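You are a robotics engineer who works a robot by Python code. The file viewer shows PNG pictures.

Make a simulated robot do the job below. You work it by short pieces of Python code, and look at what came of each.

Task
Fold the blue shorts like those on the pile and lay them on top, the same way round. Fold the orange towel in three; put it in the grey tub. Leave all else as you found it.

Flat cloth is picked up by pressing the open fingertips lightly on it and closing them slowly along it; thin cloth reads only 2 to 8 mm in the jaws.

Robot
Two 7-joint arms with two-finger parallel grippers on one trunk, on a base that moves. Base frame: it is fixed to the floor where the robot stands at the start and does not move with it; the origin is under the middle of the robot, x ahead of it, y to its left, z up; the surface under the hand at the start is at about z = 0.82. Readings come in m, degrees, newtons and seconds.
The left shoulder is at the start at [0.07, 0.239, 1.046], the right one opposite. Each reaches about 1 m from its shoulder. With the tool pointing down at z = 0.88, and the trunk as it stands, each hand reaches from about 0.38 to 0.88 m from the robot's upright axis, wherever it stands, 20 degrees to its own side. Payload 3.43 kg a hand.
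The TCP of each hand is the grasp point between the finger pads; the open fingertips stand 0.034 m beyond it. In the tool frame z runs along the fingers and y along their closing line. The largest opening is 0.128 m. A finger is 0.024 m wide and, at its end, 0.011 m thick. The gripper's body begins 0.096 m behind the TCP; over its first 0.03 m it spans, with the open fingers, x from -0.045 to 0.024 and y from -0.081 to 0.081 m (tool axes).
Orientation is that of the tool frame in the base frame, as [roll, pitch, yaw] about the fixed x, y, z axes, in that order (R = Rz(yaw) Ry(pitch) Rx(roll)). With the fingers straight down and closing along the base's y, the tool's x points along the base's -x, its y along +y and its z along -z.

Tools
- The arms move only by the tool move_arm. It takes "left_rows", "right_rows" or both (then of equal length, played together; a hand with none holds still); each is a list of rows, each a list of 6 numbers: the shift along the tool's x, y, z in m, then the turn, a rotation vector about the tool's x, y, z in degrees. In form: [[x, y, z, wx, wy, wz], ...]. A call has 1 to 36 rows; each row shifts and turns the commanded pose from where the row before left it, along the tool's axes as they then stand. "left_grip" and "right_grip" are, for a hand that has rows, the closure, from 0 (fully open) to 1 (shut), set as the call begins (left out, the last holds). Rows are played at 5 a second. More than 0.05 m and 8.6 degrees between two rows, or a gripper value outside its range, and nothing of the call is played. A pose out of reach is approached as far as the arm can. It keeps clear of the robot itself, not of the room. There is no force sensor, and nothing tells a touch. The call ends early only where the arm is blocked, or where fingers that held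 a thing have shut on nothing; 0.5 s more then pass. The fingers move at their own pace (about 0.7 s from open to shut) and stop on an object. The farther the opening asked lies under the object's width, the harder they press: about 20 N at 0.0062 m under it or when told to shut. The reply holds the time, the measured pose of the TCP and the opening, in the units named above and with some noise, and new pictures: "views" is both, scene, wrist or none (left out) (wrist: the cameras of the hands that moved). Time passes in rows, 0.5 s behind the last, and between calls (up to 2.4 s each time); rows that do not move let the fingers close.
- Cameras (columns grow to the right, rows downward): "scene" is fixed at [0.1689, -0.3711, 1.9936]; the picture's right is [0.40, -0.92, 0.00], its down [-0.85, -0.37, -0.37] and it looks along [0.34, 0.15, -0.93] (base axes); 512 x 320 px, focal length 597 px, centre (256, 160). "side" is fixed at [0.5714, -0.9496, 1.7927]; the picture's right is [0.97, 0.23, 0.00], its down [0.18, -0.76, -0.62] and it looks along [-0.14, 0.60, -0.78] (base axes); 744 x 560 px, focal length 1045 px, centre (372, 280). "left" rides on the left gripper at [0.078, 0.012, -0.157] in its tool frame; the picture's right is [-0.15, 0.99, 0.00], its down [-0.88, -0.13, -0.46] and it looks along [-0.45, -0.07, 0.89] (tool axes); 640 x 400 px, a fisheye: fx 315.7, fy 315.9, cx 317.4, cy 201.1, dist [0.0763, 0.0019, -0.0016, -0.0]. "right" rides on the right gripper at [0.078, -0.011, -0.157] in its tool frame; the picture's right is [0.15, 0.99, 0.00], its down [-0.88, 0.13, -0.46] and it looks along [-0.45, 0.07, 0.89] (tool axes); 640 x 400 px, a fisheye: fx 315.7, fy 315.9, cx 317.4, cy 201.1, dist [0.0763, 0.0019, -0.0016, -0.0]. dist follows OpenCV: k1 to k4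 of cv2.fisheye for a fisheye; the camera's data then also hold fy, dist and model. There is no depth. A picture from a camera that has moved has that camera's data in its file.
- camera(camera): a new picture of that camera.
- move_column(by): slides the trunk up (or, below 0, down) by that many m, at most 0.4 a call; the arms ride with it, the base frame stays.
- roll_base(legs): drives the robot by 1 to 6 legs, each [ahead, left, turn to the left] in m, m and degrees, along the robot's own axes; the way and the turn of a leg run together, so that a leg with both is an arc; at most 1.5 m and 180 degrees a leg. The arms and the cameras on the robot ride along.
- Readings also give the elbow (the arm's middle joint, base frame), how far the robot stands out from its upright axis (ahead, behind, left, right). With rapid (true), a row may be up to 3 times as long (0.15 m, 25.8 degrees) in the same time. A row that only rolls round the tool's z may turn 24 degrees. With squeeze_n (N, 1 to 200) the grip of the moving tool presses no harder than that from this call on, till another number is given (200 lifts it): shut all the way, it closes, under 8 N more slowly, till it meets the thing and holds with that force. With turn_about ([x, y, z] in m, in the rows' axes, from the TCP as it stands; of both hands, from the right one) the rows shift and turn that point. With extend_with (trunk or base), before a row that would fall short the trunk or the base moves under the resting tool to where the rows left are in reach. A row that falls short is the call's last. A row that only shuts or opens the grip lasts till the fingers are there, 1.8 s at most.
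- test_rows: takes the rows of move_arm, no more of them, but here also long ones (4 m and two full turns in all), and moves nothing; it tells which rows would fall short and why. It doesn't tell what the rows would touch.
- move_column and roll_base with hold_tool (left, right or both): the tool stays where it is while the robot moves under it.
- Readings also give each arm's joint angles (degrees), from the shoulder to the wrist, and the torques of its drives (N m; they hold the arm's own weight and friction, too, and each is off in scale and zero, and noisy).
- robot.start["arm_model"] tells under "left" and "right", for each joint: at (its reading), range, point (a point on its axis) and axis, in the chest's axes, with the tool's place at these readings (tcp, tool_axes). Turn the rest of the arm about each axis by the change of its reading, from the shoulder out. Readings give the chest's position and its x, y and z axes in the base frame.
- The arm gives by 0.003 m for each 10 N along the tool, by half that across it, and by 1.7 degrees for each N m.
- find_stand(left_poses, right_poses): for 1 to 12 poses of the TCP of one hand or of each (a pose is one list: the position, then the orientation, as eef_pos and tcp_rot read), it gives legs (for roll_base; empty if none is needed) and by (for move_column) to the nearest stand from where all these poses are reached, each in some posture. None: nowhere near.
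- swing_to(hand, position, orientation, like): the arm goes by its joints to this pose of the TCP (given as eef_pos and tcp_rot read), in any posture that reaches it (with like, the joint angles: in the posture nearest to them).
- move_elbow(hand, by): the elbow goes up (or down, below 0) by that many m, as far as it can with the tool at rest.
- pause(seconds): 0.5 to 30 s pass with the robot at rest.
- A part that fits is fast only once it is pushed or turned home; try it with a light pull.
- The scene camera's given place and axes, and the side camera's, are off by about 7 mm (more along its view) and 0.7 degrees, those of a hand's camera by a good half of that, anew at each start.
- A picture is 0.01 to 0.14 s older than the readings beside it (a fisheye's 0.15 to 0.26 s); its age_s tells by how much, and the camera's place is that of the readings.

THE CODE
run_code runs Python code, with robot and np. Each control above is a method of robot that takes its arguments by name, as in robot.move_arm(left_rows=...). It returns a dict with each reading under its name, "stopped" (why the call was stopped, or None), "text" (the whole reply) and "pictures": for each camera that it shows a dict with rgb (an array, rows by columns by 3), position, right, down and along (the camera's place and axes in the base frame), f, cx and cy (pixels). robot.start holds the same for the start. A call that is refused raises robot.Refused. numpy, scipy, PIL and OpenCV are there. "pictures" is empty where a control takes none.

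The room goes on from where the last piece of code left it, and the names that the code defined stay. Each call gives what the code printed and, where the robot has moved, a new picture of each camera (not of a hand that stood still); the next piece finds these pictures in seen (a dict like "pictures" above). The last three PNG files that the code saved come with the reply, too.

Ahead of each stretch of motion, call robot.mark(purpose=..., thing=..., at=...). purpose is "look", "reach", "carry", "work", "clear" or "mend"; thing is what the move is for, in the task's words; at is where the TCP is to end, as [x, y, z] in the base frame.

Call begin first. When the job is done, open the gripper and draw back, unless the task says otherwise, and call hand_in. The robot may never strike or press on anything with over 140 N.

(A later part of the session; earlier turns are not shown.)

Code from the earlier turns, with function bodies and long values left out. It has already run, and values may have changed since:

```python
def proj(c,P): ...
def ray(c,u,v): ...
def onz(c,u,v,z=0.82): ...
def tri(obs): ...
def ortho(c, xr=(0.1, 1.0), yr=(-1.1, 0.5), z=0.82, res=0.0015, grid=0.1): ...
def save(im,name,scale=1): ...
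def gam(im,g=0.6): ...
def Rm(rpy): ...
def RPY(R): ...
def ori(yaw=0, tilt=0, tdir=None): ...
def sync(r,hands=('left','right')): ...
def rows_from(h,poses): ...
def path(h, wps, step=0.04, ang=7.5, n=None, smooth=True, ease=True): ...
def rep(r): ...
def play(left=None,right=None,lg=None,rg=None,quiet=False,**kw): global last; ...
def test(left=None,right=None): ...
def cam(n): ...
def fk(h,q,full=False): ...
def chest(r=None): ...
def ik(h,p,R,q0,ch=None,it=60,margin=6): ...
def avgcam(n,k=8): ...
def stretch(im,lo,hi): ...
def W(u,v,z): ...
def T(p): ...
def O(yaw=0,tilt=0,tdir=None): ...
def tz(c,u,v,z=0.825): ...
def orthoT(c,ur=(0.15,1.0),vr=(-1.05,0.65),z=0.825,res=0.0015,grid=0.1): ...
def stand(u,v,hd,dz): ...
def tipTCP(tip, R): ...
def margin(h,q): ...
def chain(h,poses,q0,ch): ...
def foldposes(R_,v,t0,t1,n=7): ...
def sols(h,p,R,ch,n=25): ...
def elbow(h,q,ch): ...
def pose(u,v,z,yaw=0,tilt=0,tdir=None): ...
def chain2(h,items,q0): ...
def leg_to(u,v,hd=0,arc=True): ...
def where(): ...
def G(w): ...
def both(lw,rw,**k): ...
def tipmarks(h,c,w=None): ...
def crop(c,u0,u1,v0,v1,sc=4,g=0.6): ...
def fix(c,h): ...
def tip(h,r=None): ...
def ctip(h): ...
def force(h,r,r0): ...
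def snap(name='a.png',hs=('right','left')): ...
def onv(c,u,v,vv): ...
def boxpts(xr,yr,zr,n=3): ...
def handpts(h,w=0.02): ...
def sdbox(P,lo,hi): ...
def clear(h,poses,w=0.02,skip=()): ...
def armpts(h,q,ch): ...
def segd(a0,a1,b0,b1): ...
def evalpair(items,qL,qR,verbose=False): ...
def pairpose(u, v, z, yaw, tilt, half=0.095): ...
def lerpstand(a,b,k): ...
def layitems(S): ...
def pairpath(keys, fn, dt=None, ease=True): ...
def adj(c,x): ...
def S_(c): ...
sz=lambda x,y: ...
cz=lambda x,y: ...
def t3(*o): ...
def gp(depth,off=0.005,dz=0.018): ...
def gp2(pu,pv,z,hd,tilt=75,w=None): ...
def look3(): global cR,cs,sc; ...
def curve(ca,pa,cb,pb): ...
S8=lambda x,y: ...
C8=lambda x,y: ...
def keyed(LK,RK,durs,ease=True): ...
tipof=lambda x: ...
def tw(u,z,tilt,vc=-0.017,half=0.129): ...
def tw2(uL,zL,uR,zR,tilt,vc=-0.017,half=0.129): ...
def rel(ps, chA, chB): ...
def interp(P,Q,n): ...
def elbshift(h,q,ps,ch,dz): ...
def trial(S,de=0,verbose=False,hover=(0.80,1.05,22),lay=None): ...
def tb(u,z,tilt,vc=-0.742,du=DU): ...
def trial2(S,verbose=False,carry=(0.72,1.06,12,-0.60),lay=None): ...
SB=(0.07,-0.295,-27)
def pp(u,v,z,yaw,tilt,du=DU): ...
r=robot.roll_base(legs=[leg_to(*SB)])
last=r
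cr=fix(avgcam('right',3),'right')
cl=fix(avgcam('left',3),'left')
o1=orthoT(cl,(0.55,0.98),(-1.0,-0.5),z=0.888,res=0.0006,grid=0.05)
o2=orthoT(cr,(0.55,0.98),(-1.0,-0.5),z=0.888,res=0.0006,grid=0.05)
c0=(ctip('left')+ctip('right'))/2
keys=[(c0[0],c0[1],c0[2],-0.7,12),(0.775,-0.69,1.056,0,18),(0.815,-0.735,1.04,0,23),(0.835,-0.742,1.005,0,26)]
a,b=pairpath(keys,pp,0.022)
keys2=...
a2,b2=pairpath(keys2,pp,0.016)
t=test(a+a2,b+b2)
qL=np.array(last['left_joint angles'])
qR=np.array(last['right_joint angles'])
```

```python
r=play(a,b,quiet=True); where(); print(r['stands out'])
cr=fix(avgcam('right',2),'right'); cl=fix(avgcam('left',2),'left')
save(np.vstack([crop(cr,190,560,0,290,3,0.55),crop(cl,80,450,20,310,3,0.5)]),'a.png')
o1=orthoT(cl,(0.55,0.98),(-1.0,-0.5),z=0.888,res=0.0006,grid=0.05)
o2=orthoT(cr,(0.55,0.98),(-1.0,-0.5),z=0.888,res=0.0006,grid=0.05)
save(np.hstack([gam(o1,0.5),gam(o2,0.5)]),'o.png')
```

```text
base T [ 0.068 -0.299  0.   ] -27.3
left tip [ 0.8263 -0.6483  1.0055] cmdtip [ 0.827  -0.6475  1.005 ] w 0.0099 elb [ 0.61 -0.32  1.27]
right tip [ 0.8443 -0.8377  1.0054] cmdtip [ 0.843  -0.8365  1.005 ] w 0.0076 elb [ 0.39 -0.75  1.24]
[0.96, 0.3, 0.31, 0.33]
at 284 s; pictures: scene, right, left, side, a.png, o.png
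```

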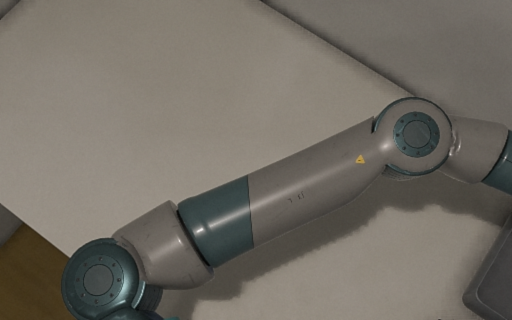

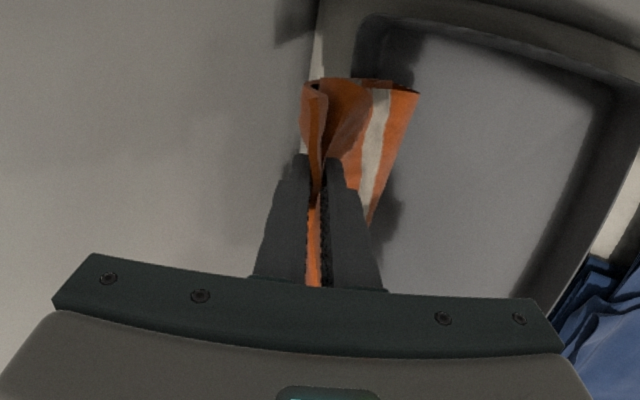

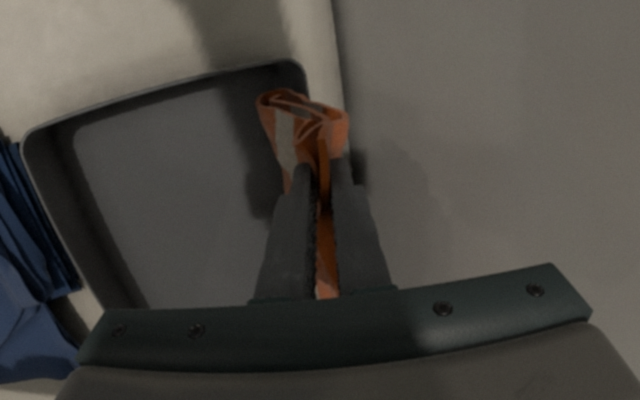

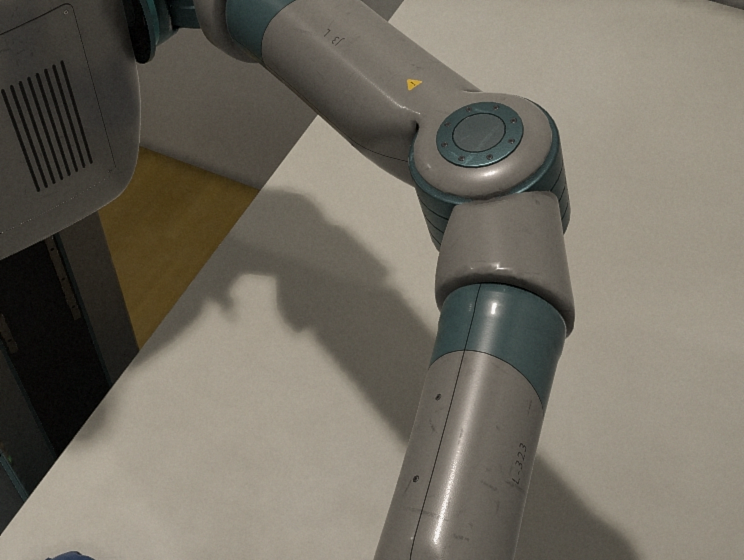

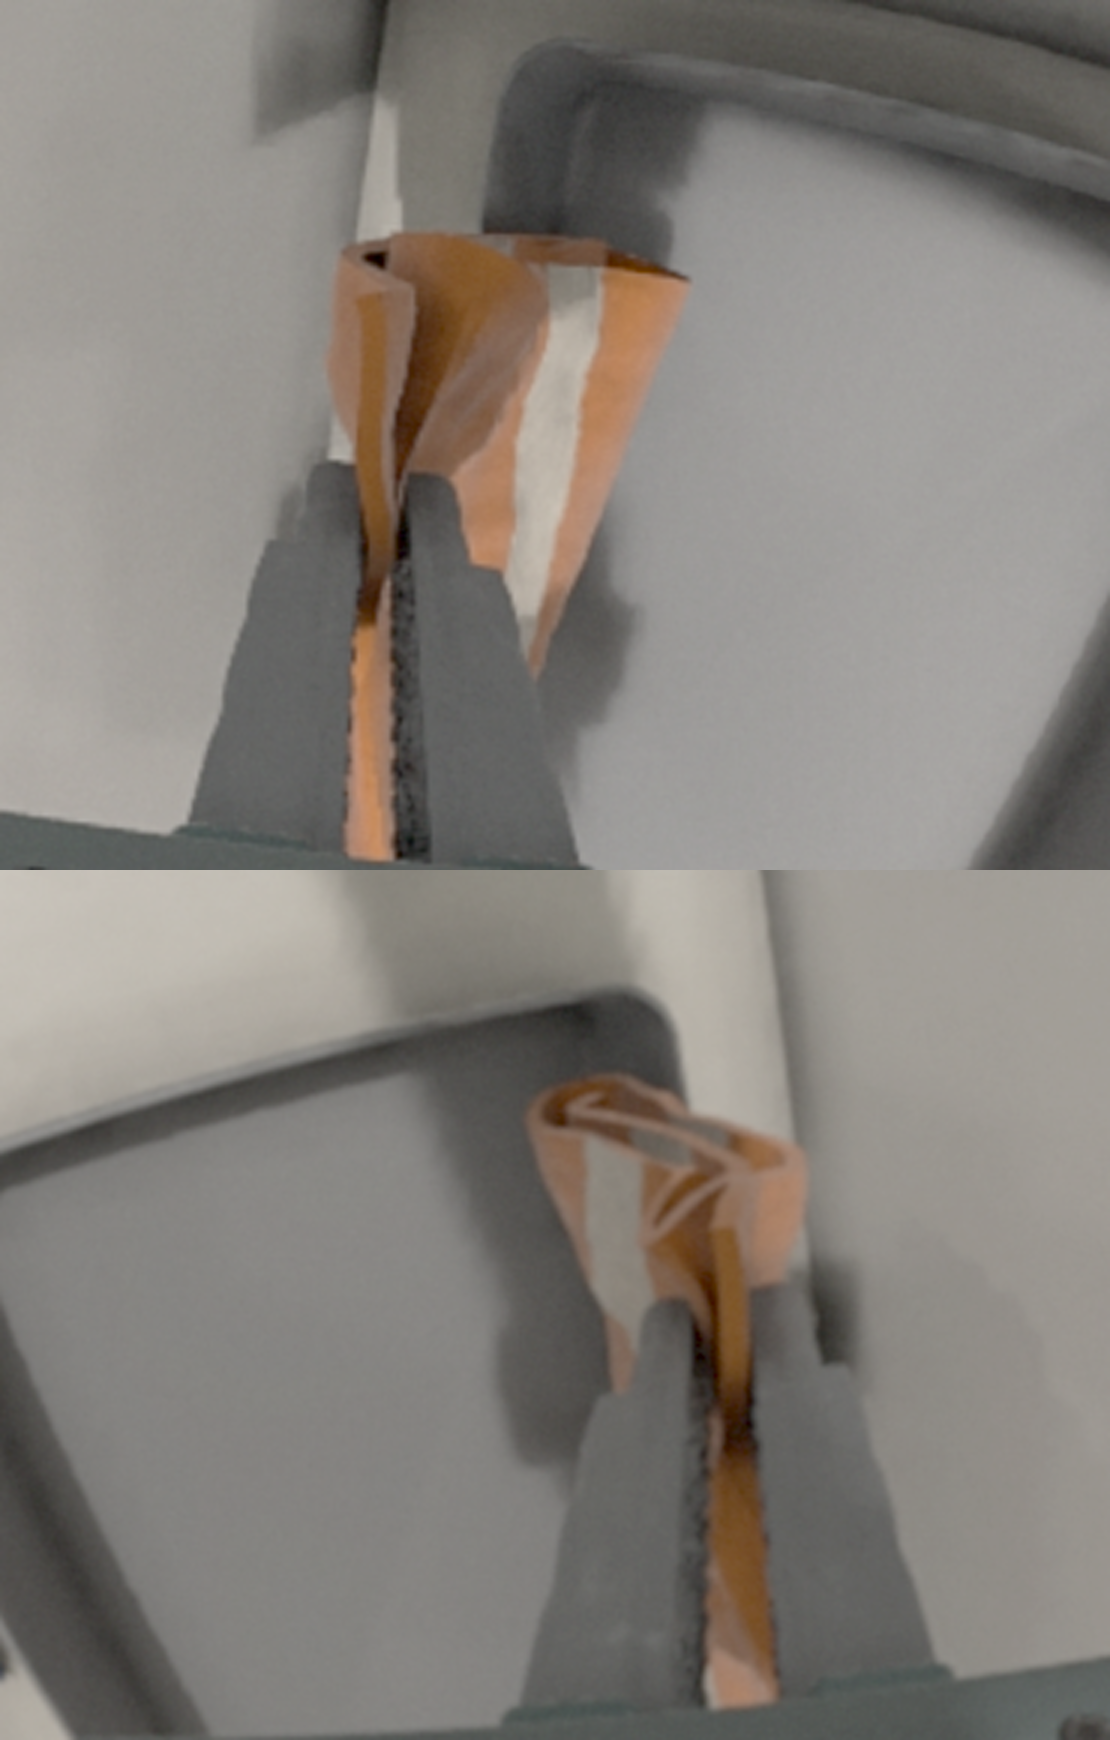

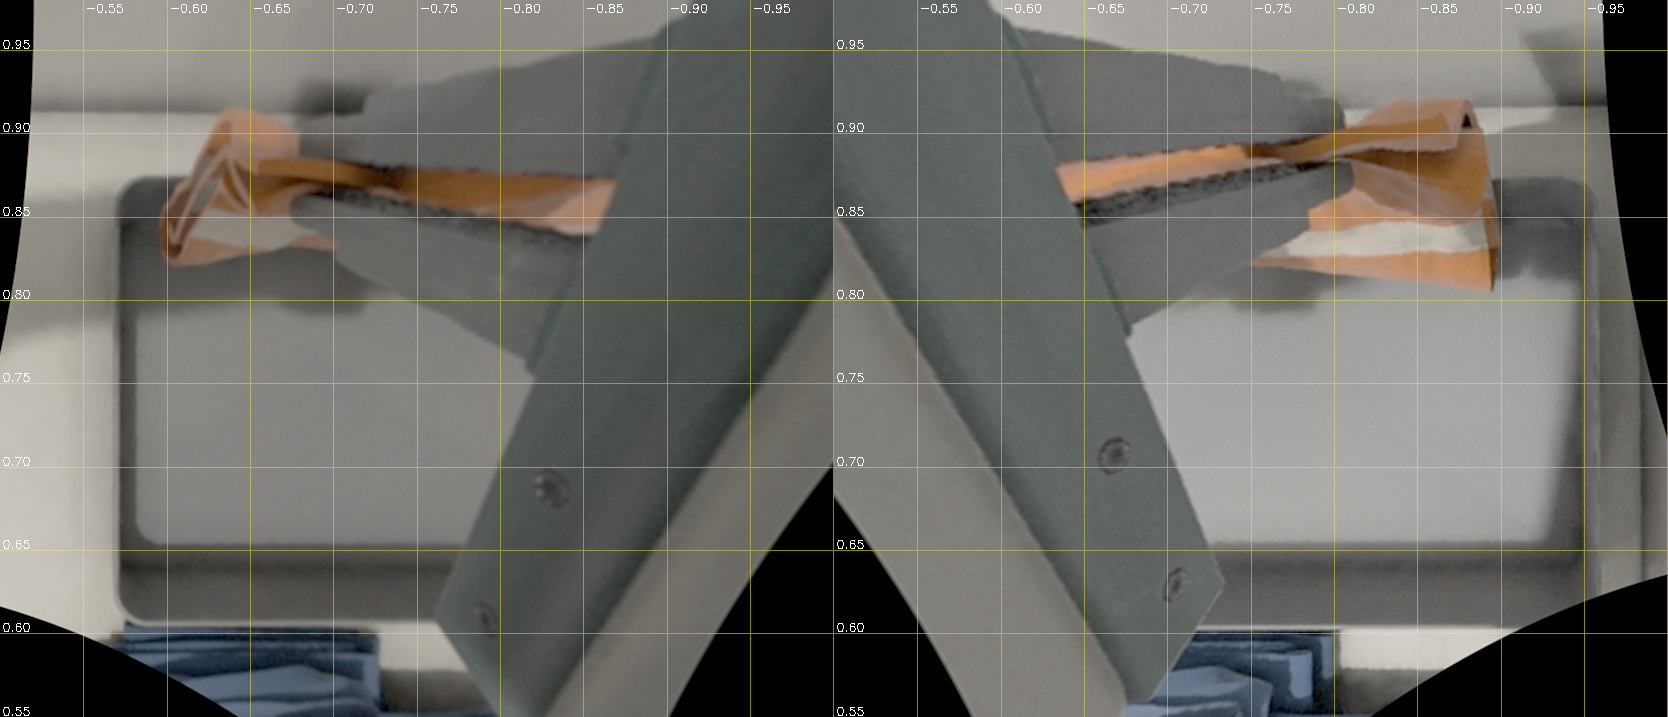

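```python
keys=[(0.835,-0.742,1.005,0,26),(0.847,-0.750,0.972,0,29),(0.843,-0.751,0.948,0,29.5),(0.815,-0.751,0.940,0,27),(0.775,-0.751,0.928,0,23)]
a,b=pairpath(keys,pp,0.014)
t=test(a,b); print(len(a),t, clear('left',a,skip=('tub',)),clear('right',b,skip=('tub',)))
if t.startswith('every'):
    r=play(a,b,quiet=True); where(); print(r['stands out'])
    cr=fix(avgcam('right',2),'right'); cl=fix(avgcam('left',2),'left')
    save(np.vstack([crop(cr,170,540,0,290,3,0.55),crop(cl,100,470,20,310,3,0.5)]),'a.png')
```

```text
10 every row is in reach {} {('cam', 'wallR'): (0.022, 4)}
base T [ 0.068 -0.299  0.   ] -27.3
left tip [ 0.7657 -0.6567  0.9284] cmdtip [ 0.767  -0.6565  0.928 ] w 0.0099 elb [ 0.62 -0.32  1.24]
right tip [ 0.7835 -0.8455  0.9279] cmdtip [ 0.783  -0.8455  0.928 ] w 0.0076 elb [ 0.33 -0.83  1.22]
[0.91, 0.3, 0.31, 0.43]
at 287 s; pictures: scene, right, left, side, a.png
```

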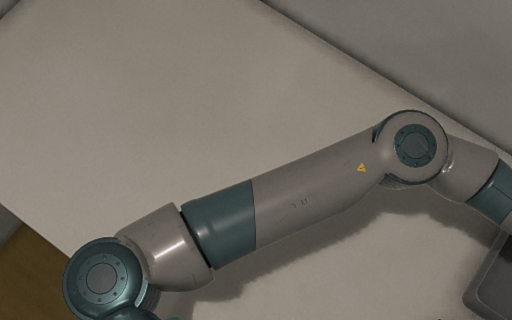

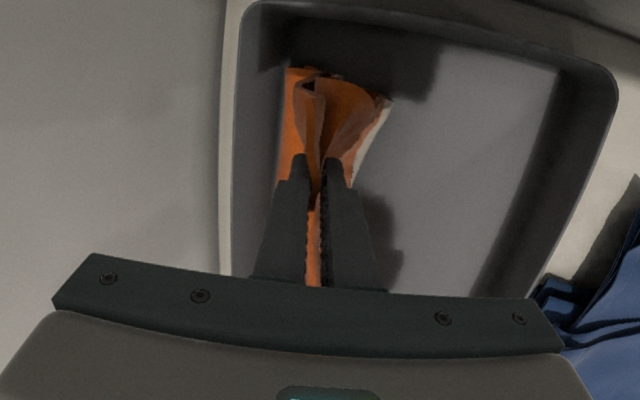

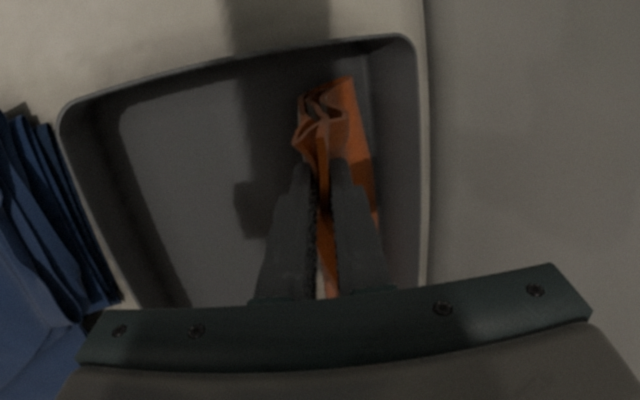

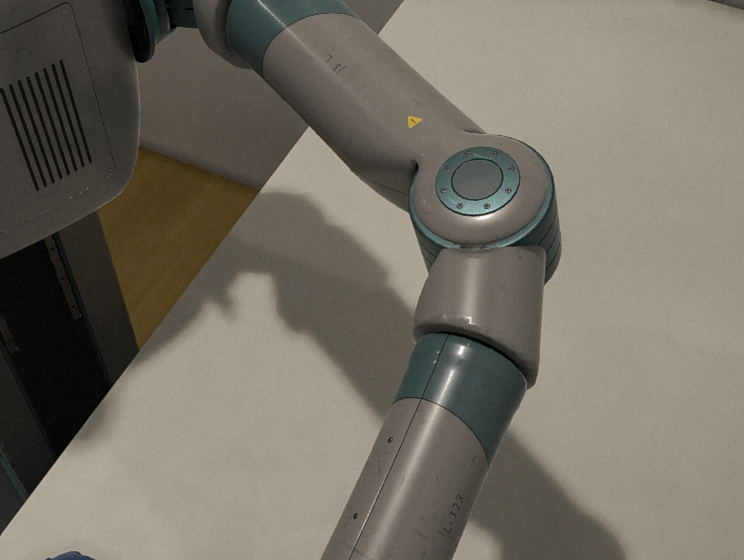

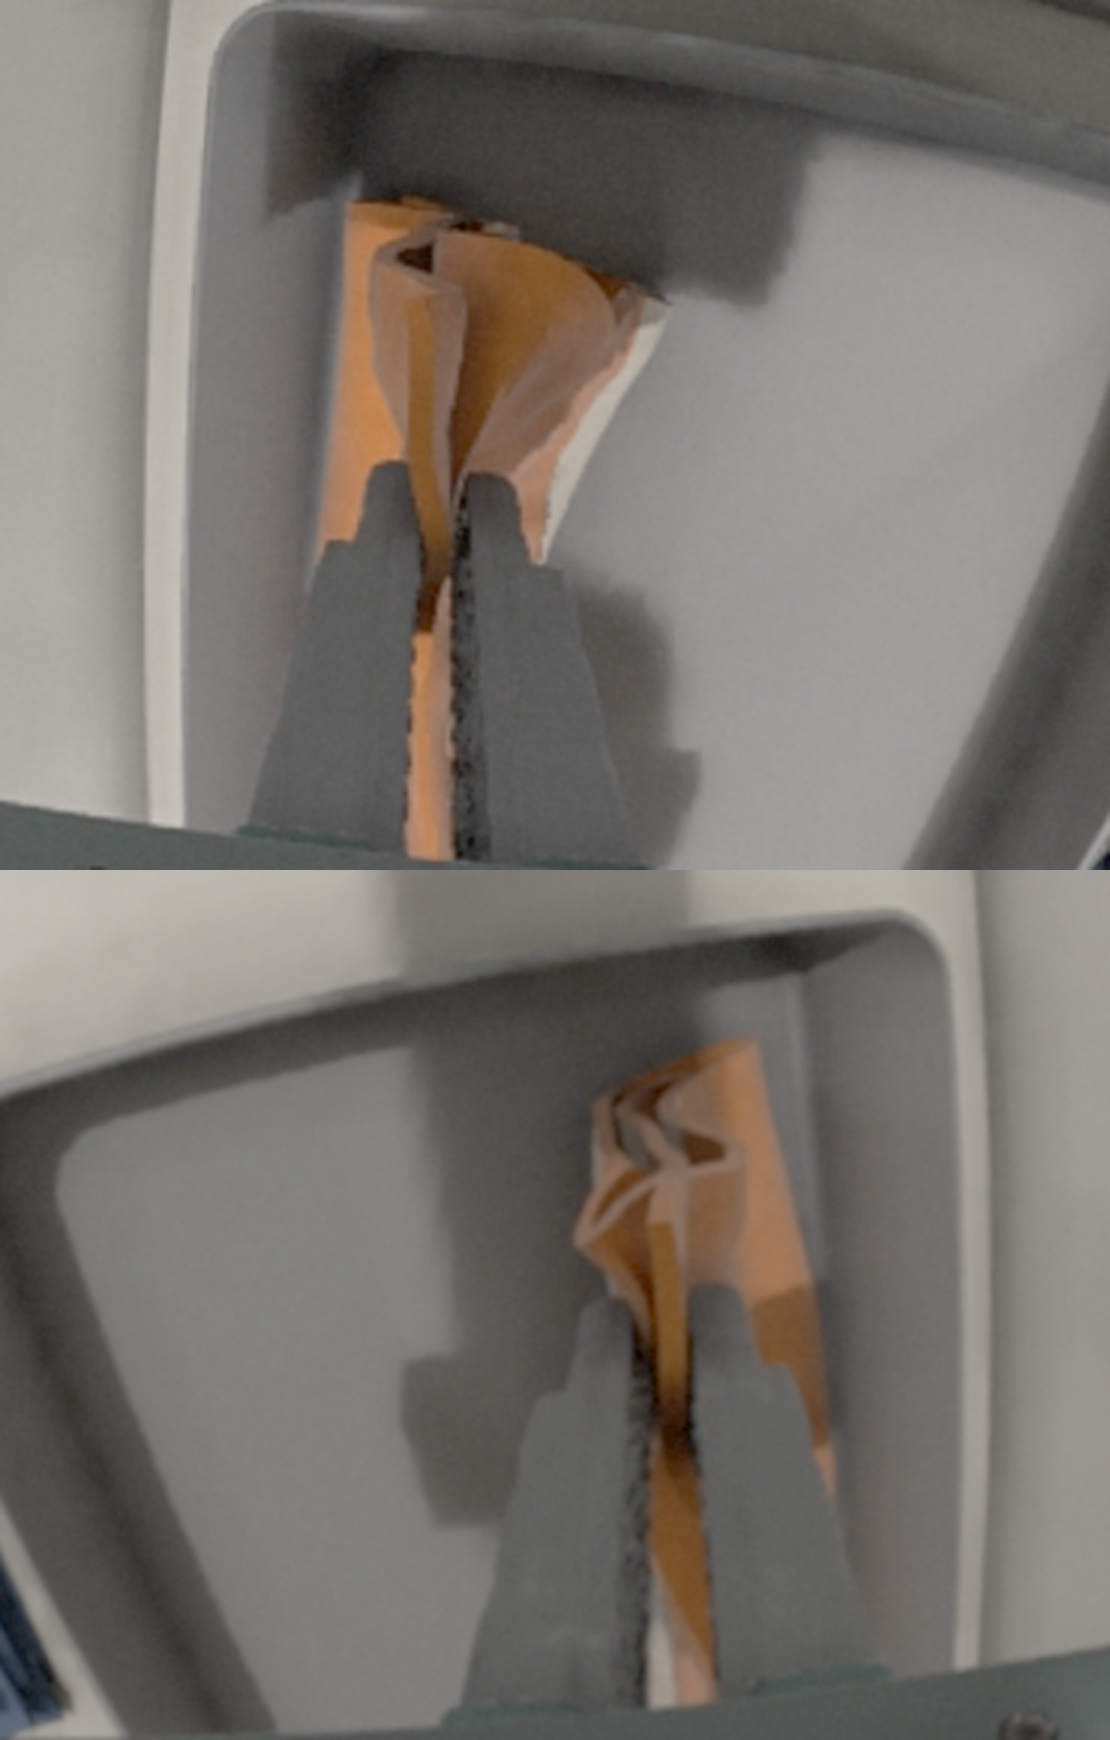

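```python
keys=[(0.775,-0.751,0.928,0,23),(0.738,-0.751,0.902,0,19),(0.713,-0.751,0.870,0,16),(0.707,-0.751,0.843,0,14)]
a,b=pairpath(keys,pp,0.014)
t=test(a,b); print(len(a),t, clear('left',a,skip=('tub',)),clear('right',b,skip=('tub',)))
qL=np.array(last['left_joint angles']);qR=np.array(last['right_joint angles'])
o=evalpair([(x,y,chest()) for x,y in zip(a,b)],qL,qR)[0]; print(o)
if t.startswith('every') and o['wall']>0.115:
    r=play(a,b,quiet=True); where(); print(r['stands out'])
    cr=fix(avgcam('right',2),'right'); cl=fix(avgcam('left',2),'left')
    save(np.vstack([crop(cr,120,490,0,290,3,0.55),crop(cl,150,520,20,310,3,0.5)]),'a.png')
    o1=orthoT(cl,(0.58,0.90),(-0.8,-0.55),z=0.832,res=0.0004,grid=0.05)
    o2=orthoT(cr,(0.58,0.90),(-0.98,-0.73),z=0.832,res=0.0004,grid=0.05)
    save(np.hstack([gam(o1,0.5),gam(o2,0.5)]),'o.png')
```

```text
8 every row is in reach {} {('cam', 'wallR'): (0.022, 0)}
{'err': 0.0, 'm': 24.693, 'wall': 0.121, 'dd': 0.19, 'body': 0.543, 'ez': 1.182}
base T [ 0.068 -0.299  0.   ] -27.3
left tip [ 0.6976 -0.6567  0.8443] cmdtip [ 0.699  -0.6565  0.843 ] w 0.0086 elb [ 0.61 -0.32  1.19]
right tip [ 0.7151 -0.8457  0.8444] cmdtip [ 0.715  -0.8455  0.843 ] w 0.0076 elb [ 0.32 -0.85  1.19]
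[0.87, 0.3, 0.31, 0.46]
at 290 s; pictures: scene, right, left, side, a.png, o.png
```

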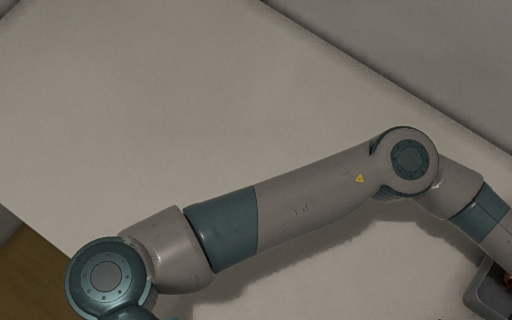

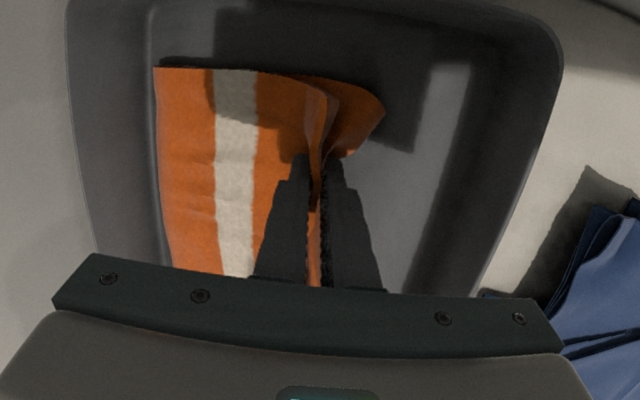

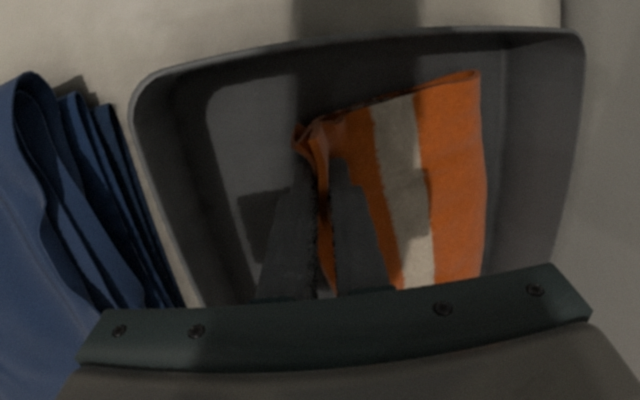

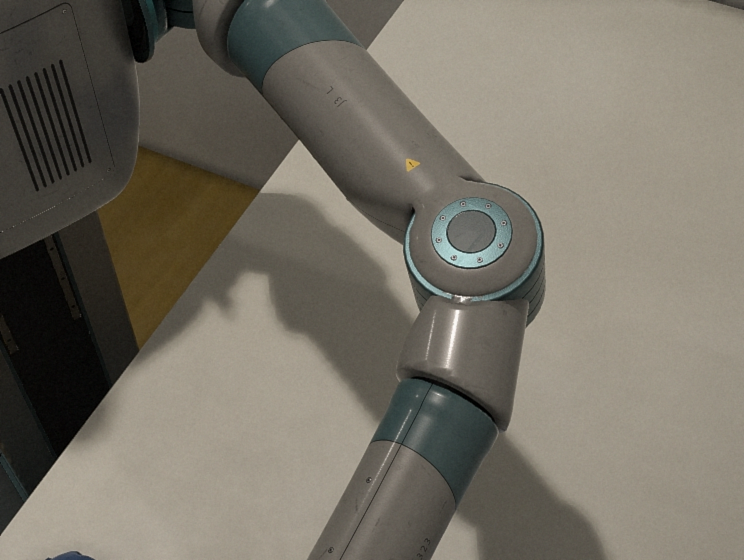

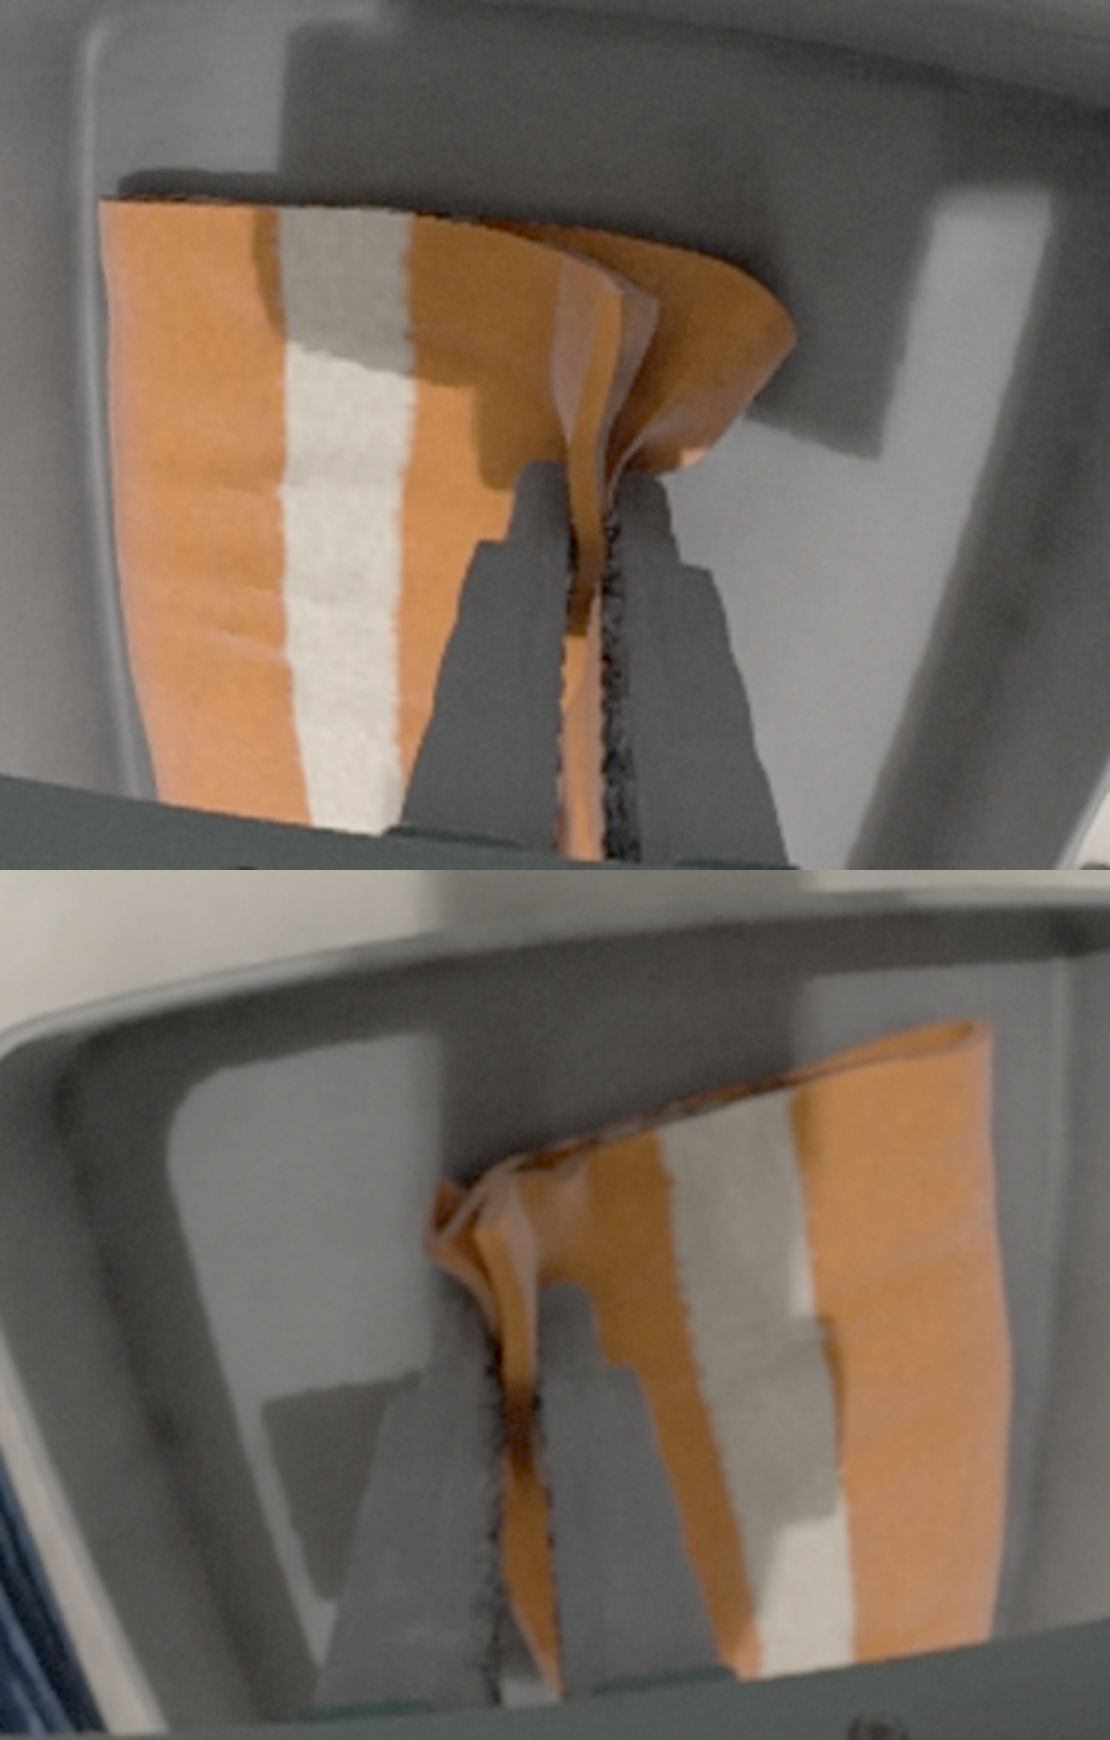

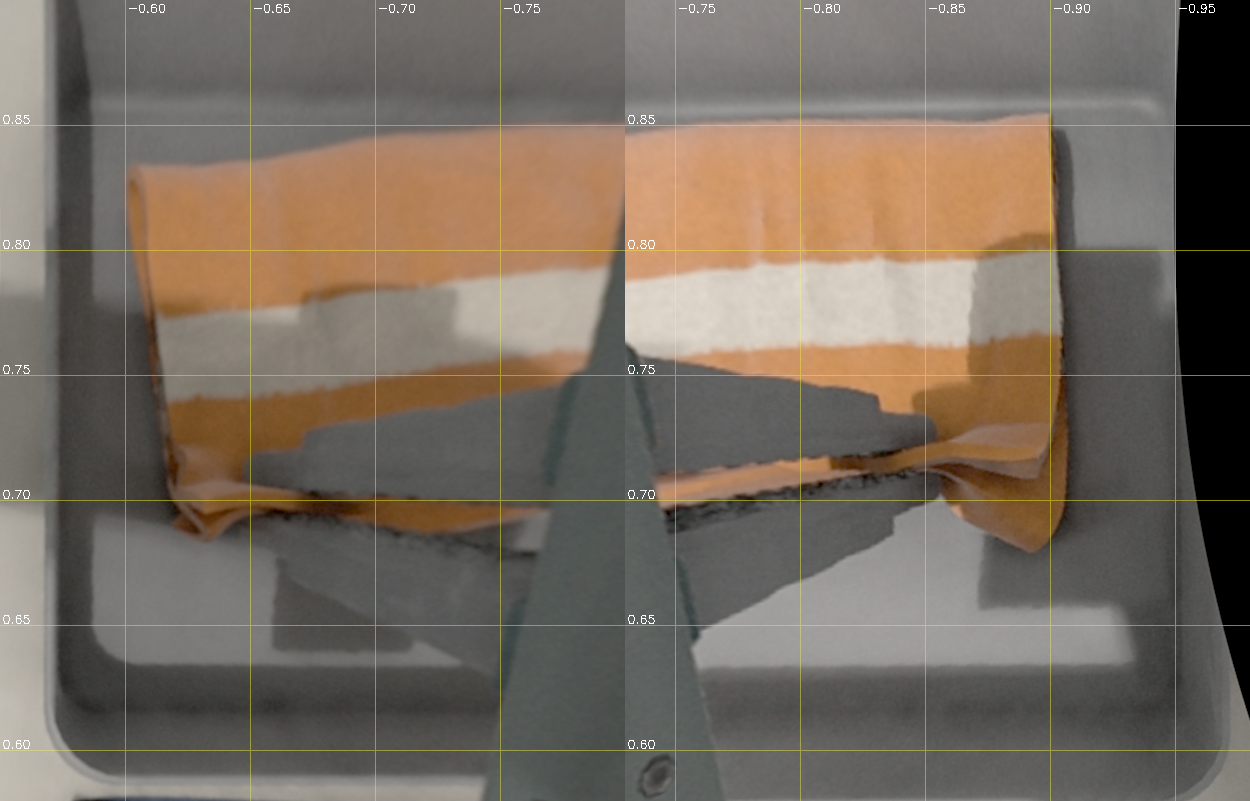

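```python
robot.mark(purpose="clear",thing="orange towel: let go in the grey tub",at=list(map(float,pp(0.671,-0.751,0.848,0,1)[0][0])))
keys=[(0.705,-0.751,0.847,0,13),(0.693,-0.751,0.8485,0,9),(0.681,-0.751,0.848,0,4),(0.671,-0.751,0.848,0,0)]
a,b=pairpath(keys,pp,0.009)
P=pp(*keys[0]); a=[P[0]]+a; b=[P[1]]+b
t=test(a,b); print(len(a),t)
qL=np.array(last['left_joint angles']);qR=np.array(last['right_joint angles'])
o=evalpair([(x,y,chest()) for x,y in zip(a,b)],qL,qR)[0]; print(o)
if t.startswith('every') and o['wall']>0.115:
    r=play(a,b,lg=G(0.028),rg=G(0.028),quiet=True); where()
    cr=fix(avgcam('right',2),'right'); cl=fix(avgcam('left',2),'left')
    save(np.vstack([crop(cr,80,450,0,290,3,0.55),crop(cl,190,560,20,310,3,0.5)]),'a.png')
    o1=orthoT(cl,(0.58,0.90),(-0.8,-0.55),z=0.832,res=0.0004,grid=0.05)
    o2=orthoT(cr,(0.58,0.90),(-0.98,-0.73),z=0.832,res=0.0004,grid=0.05)
    save(np.hstack([gam(o1,0.5),gam(o2,0.5)]),'o.png')
```

```text
4 every row is in reach
{'err': 0.0, 'm': 24.708, 'wall': 0.13, 'dd': 0.188, 'body': 0.544, 'ez': 1.175}
base T [ 0.068 -0.299  0.   ] -27.3
left tip [ 0.662  -0.6563  0.8485] cmdtip [ 0.663  -0.6565  0.848 ] w 0.0275 elb [ 0.61 -0.32  1.18]
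right tip [ 0.6794 -0.8455  0.8485] cmdtip [ 0.679  -0.8455  0.848 ] w 0.0286 elb [ 0.34 -0.82  1.19]
at 291 s; pictures: scene, right, left, side, a.png, o.png
```

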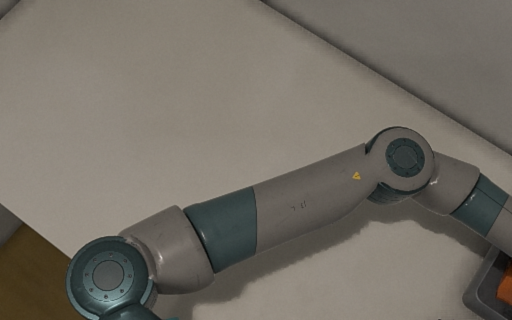

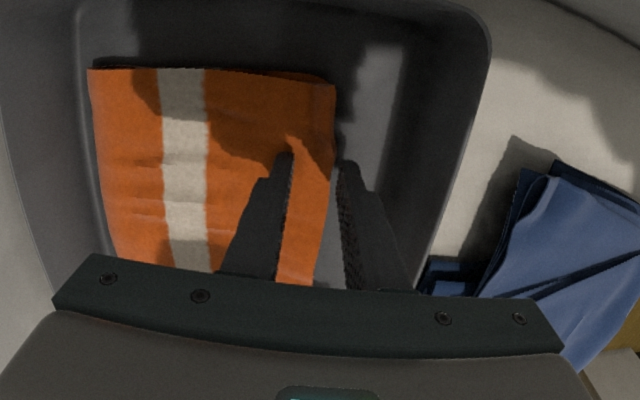

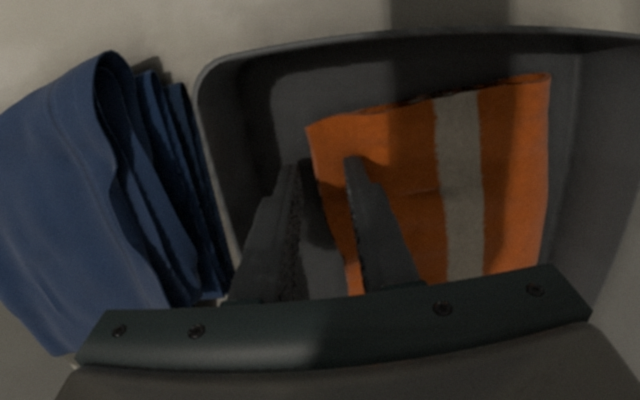

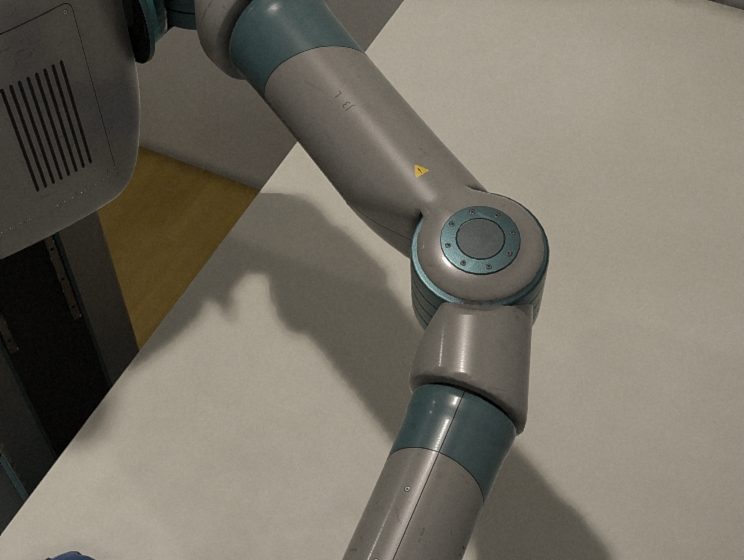

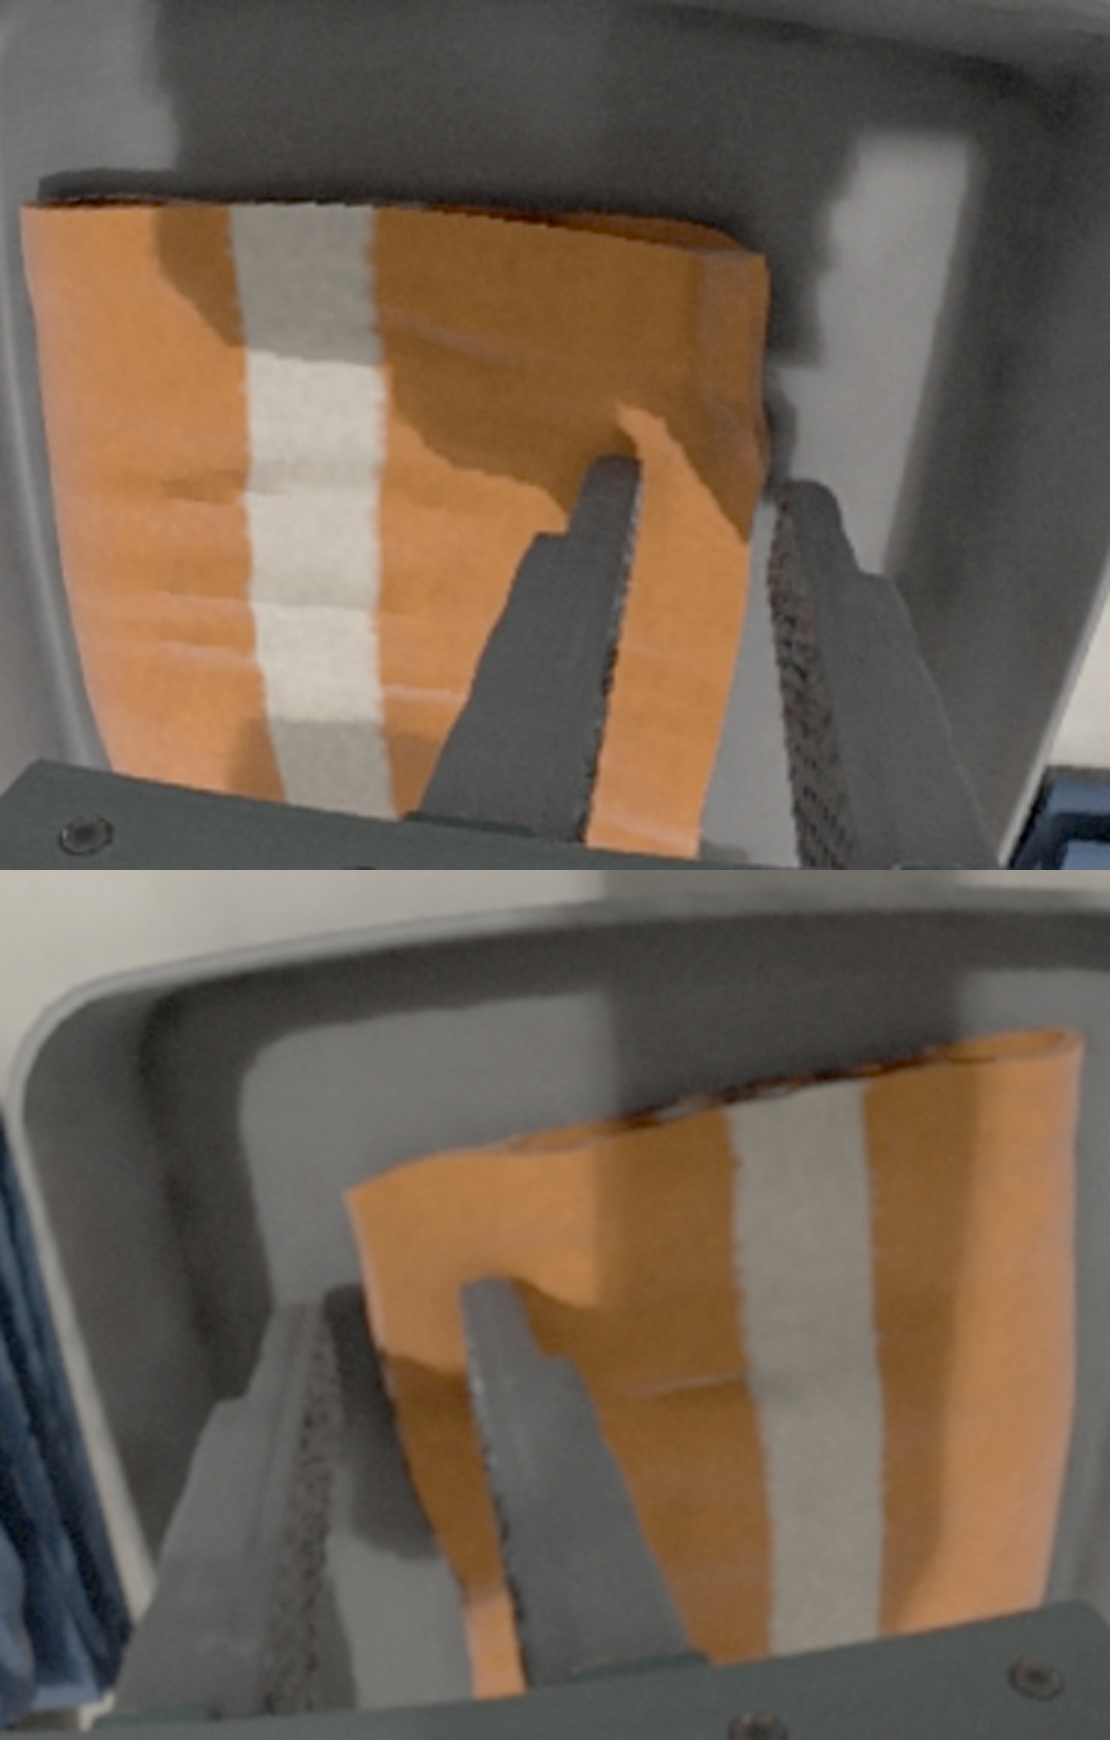

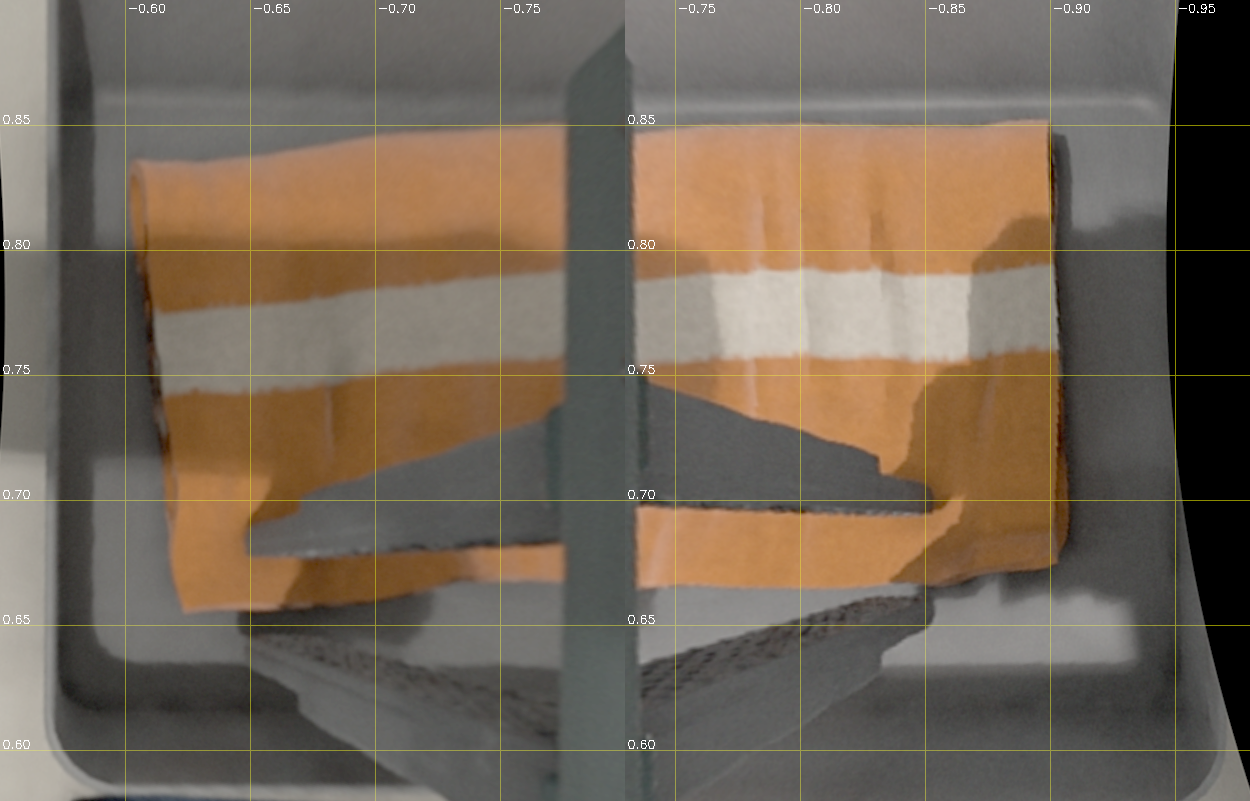

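```python
keys=[(0.671,-0.751,0.848,0,0),(0.669,-0.751,0.872,0,0),(0.669,-0.748,0.925,0,1)]
a,b=pairpath(keys,pp,0.02)
eL=pose(0.62,-0.47,1.10,-90,6,0); eR=pose(0.66,-0.72,1.10,90,6,0)
robot.mark(purpose="clear",thing="orange towel: hands clear of the grey tub",at=list(map(float,eR[0])))
a2,b2=keyed([a[-1],pose(0.655,-0.62,1.0,-90,3,0),eL],[b[-1],pose(0.675,-0.815,1.0,90,3,0),eR],[3,5])
t=test(a+a2,b+b2); print(len(a),t)
qL=np.array(last['left_joint angles']);qR=np.array(last['right_joint angles'])
o=evalpair([(x,y,chest()) for x,y in zip(a+a2,b+b2)],qL,qR)[0]; print(o)
if t.startswith('every') and o['wall']>0.115:
    r=play(a,b,quiet=True)
    r=play(a2,b2,lg=0.0,rg=0.0,quiet=True); where()
    cr=fix(avgcam('right',3),'right'); cl=fix(avgcam('left',3),'left')
    save(np.vstack([crop(cr,160,640,0,290,3,0.6),crop(cl,20,500,70,340,3,0.55)]),'a.png')
    o1=orthoT(cr,(0.25,0.92),(-1.0,-0.48),z=0.84,res=0.0007,grid=0.05)
    o2=orthoT(cl,(0.25,0.92),(-1.0,-0.48),z=0.84,res=0.0007,grid=0.05)
    save(np.hstack([gam(o2,0.55),gam(o1,0.55)]),'o.png')
```

```text
4 every row is in reach
{'err': 0.0, 'm': 24.11, 'wall': 0.133, 'dd': 0.189, 'body': 0.542, 'ez': 1.183}
base T [ 0.068 -0.299  0.   ] -27.3
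left tip [ 0.6198 -0.4686  1.1009] cmdtip [ 0.62 -0.47  1.1 ] w 0.1277 elb [ 0.65 -0.14  1.34]
right tip [ 0.6597 -0.719   1.1008] cmdtip [ 0.66 -0.72  1.1 ] w 0.1281 elb [ 0.31 -0.83  1.34]
at 296 s; pictures: scene, right, left, side, a.png, o.png
```

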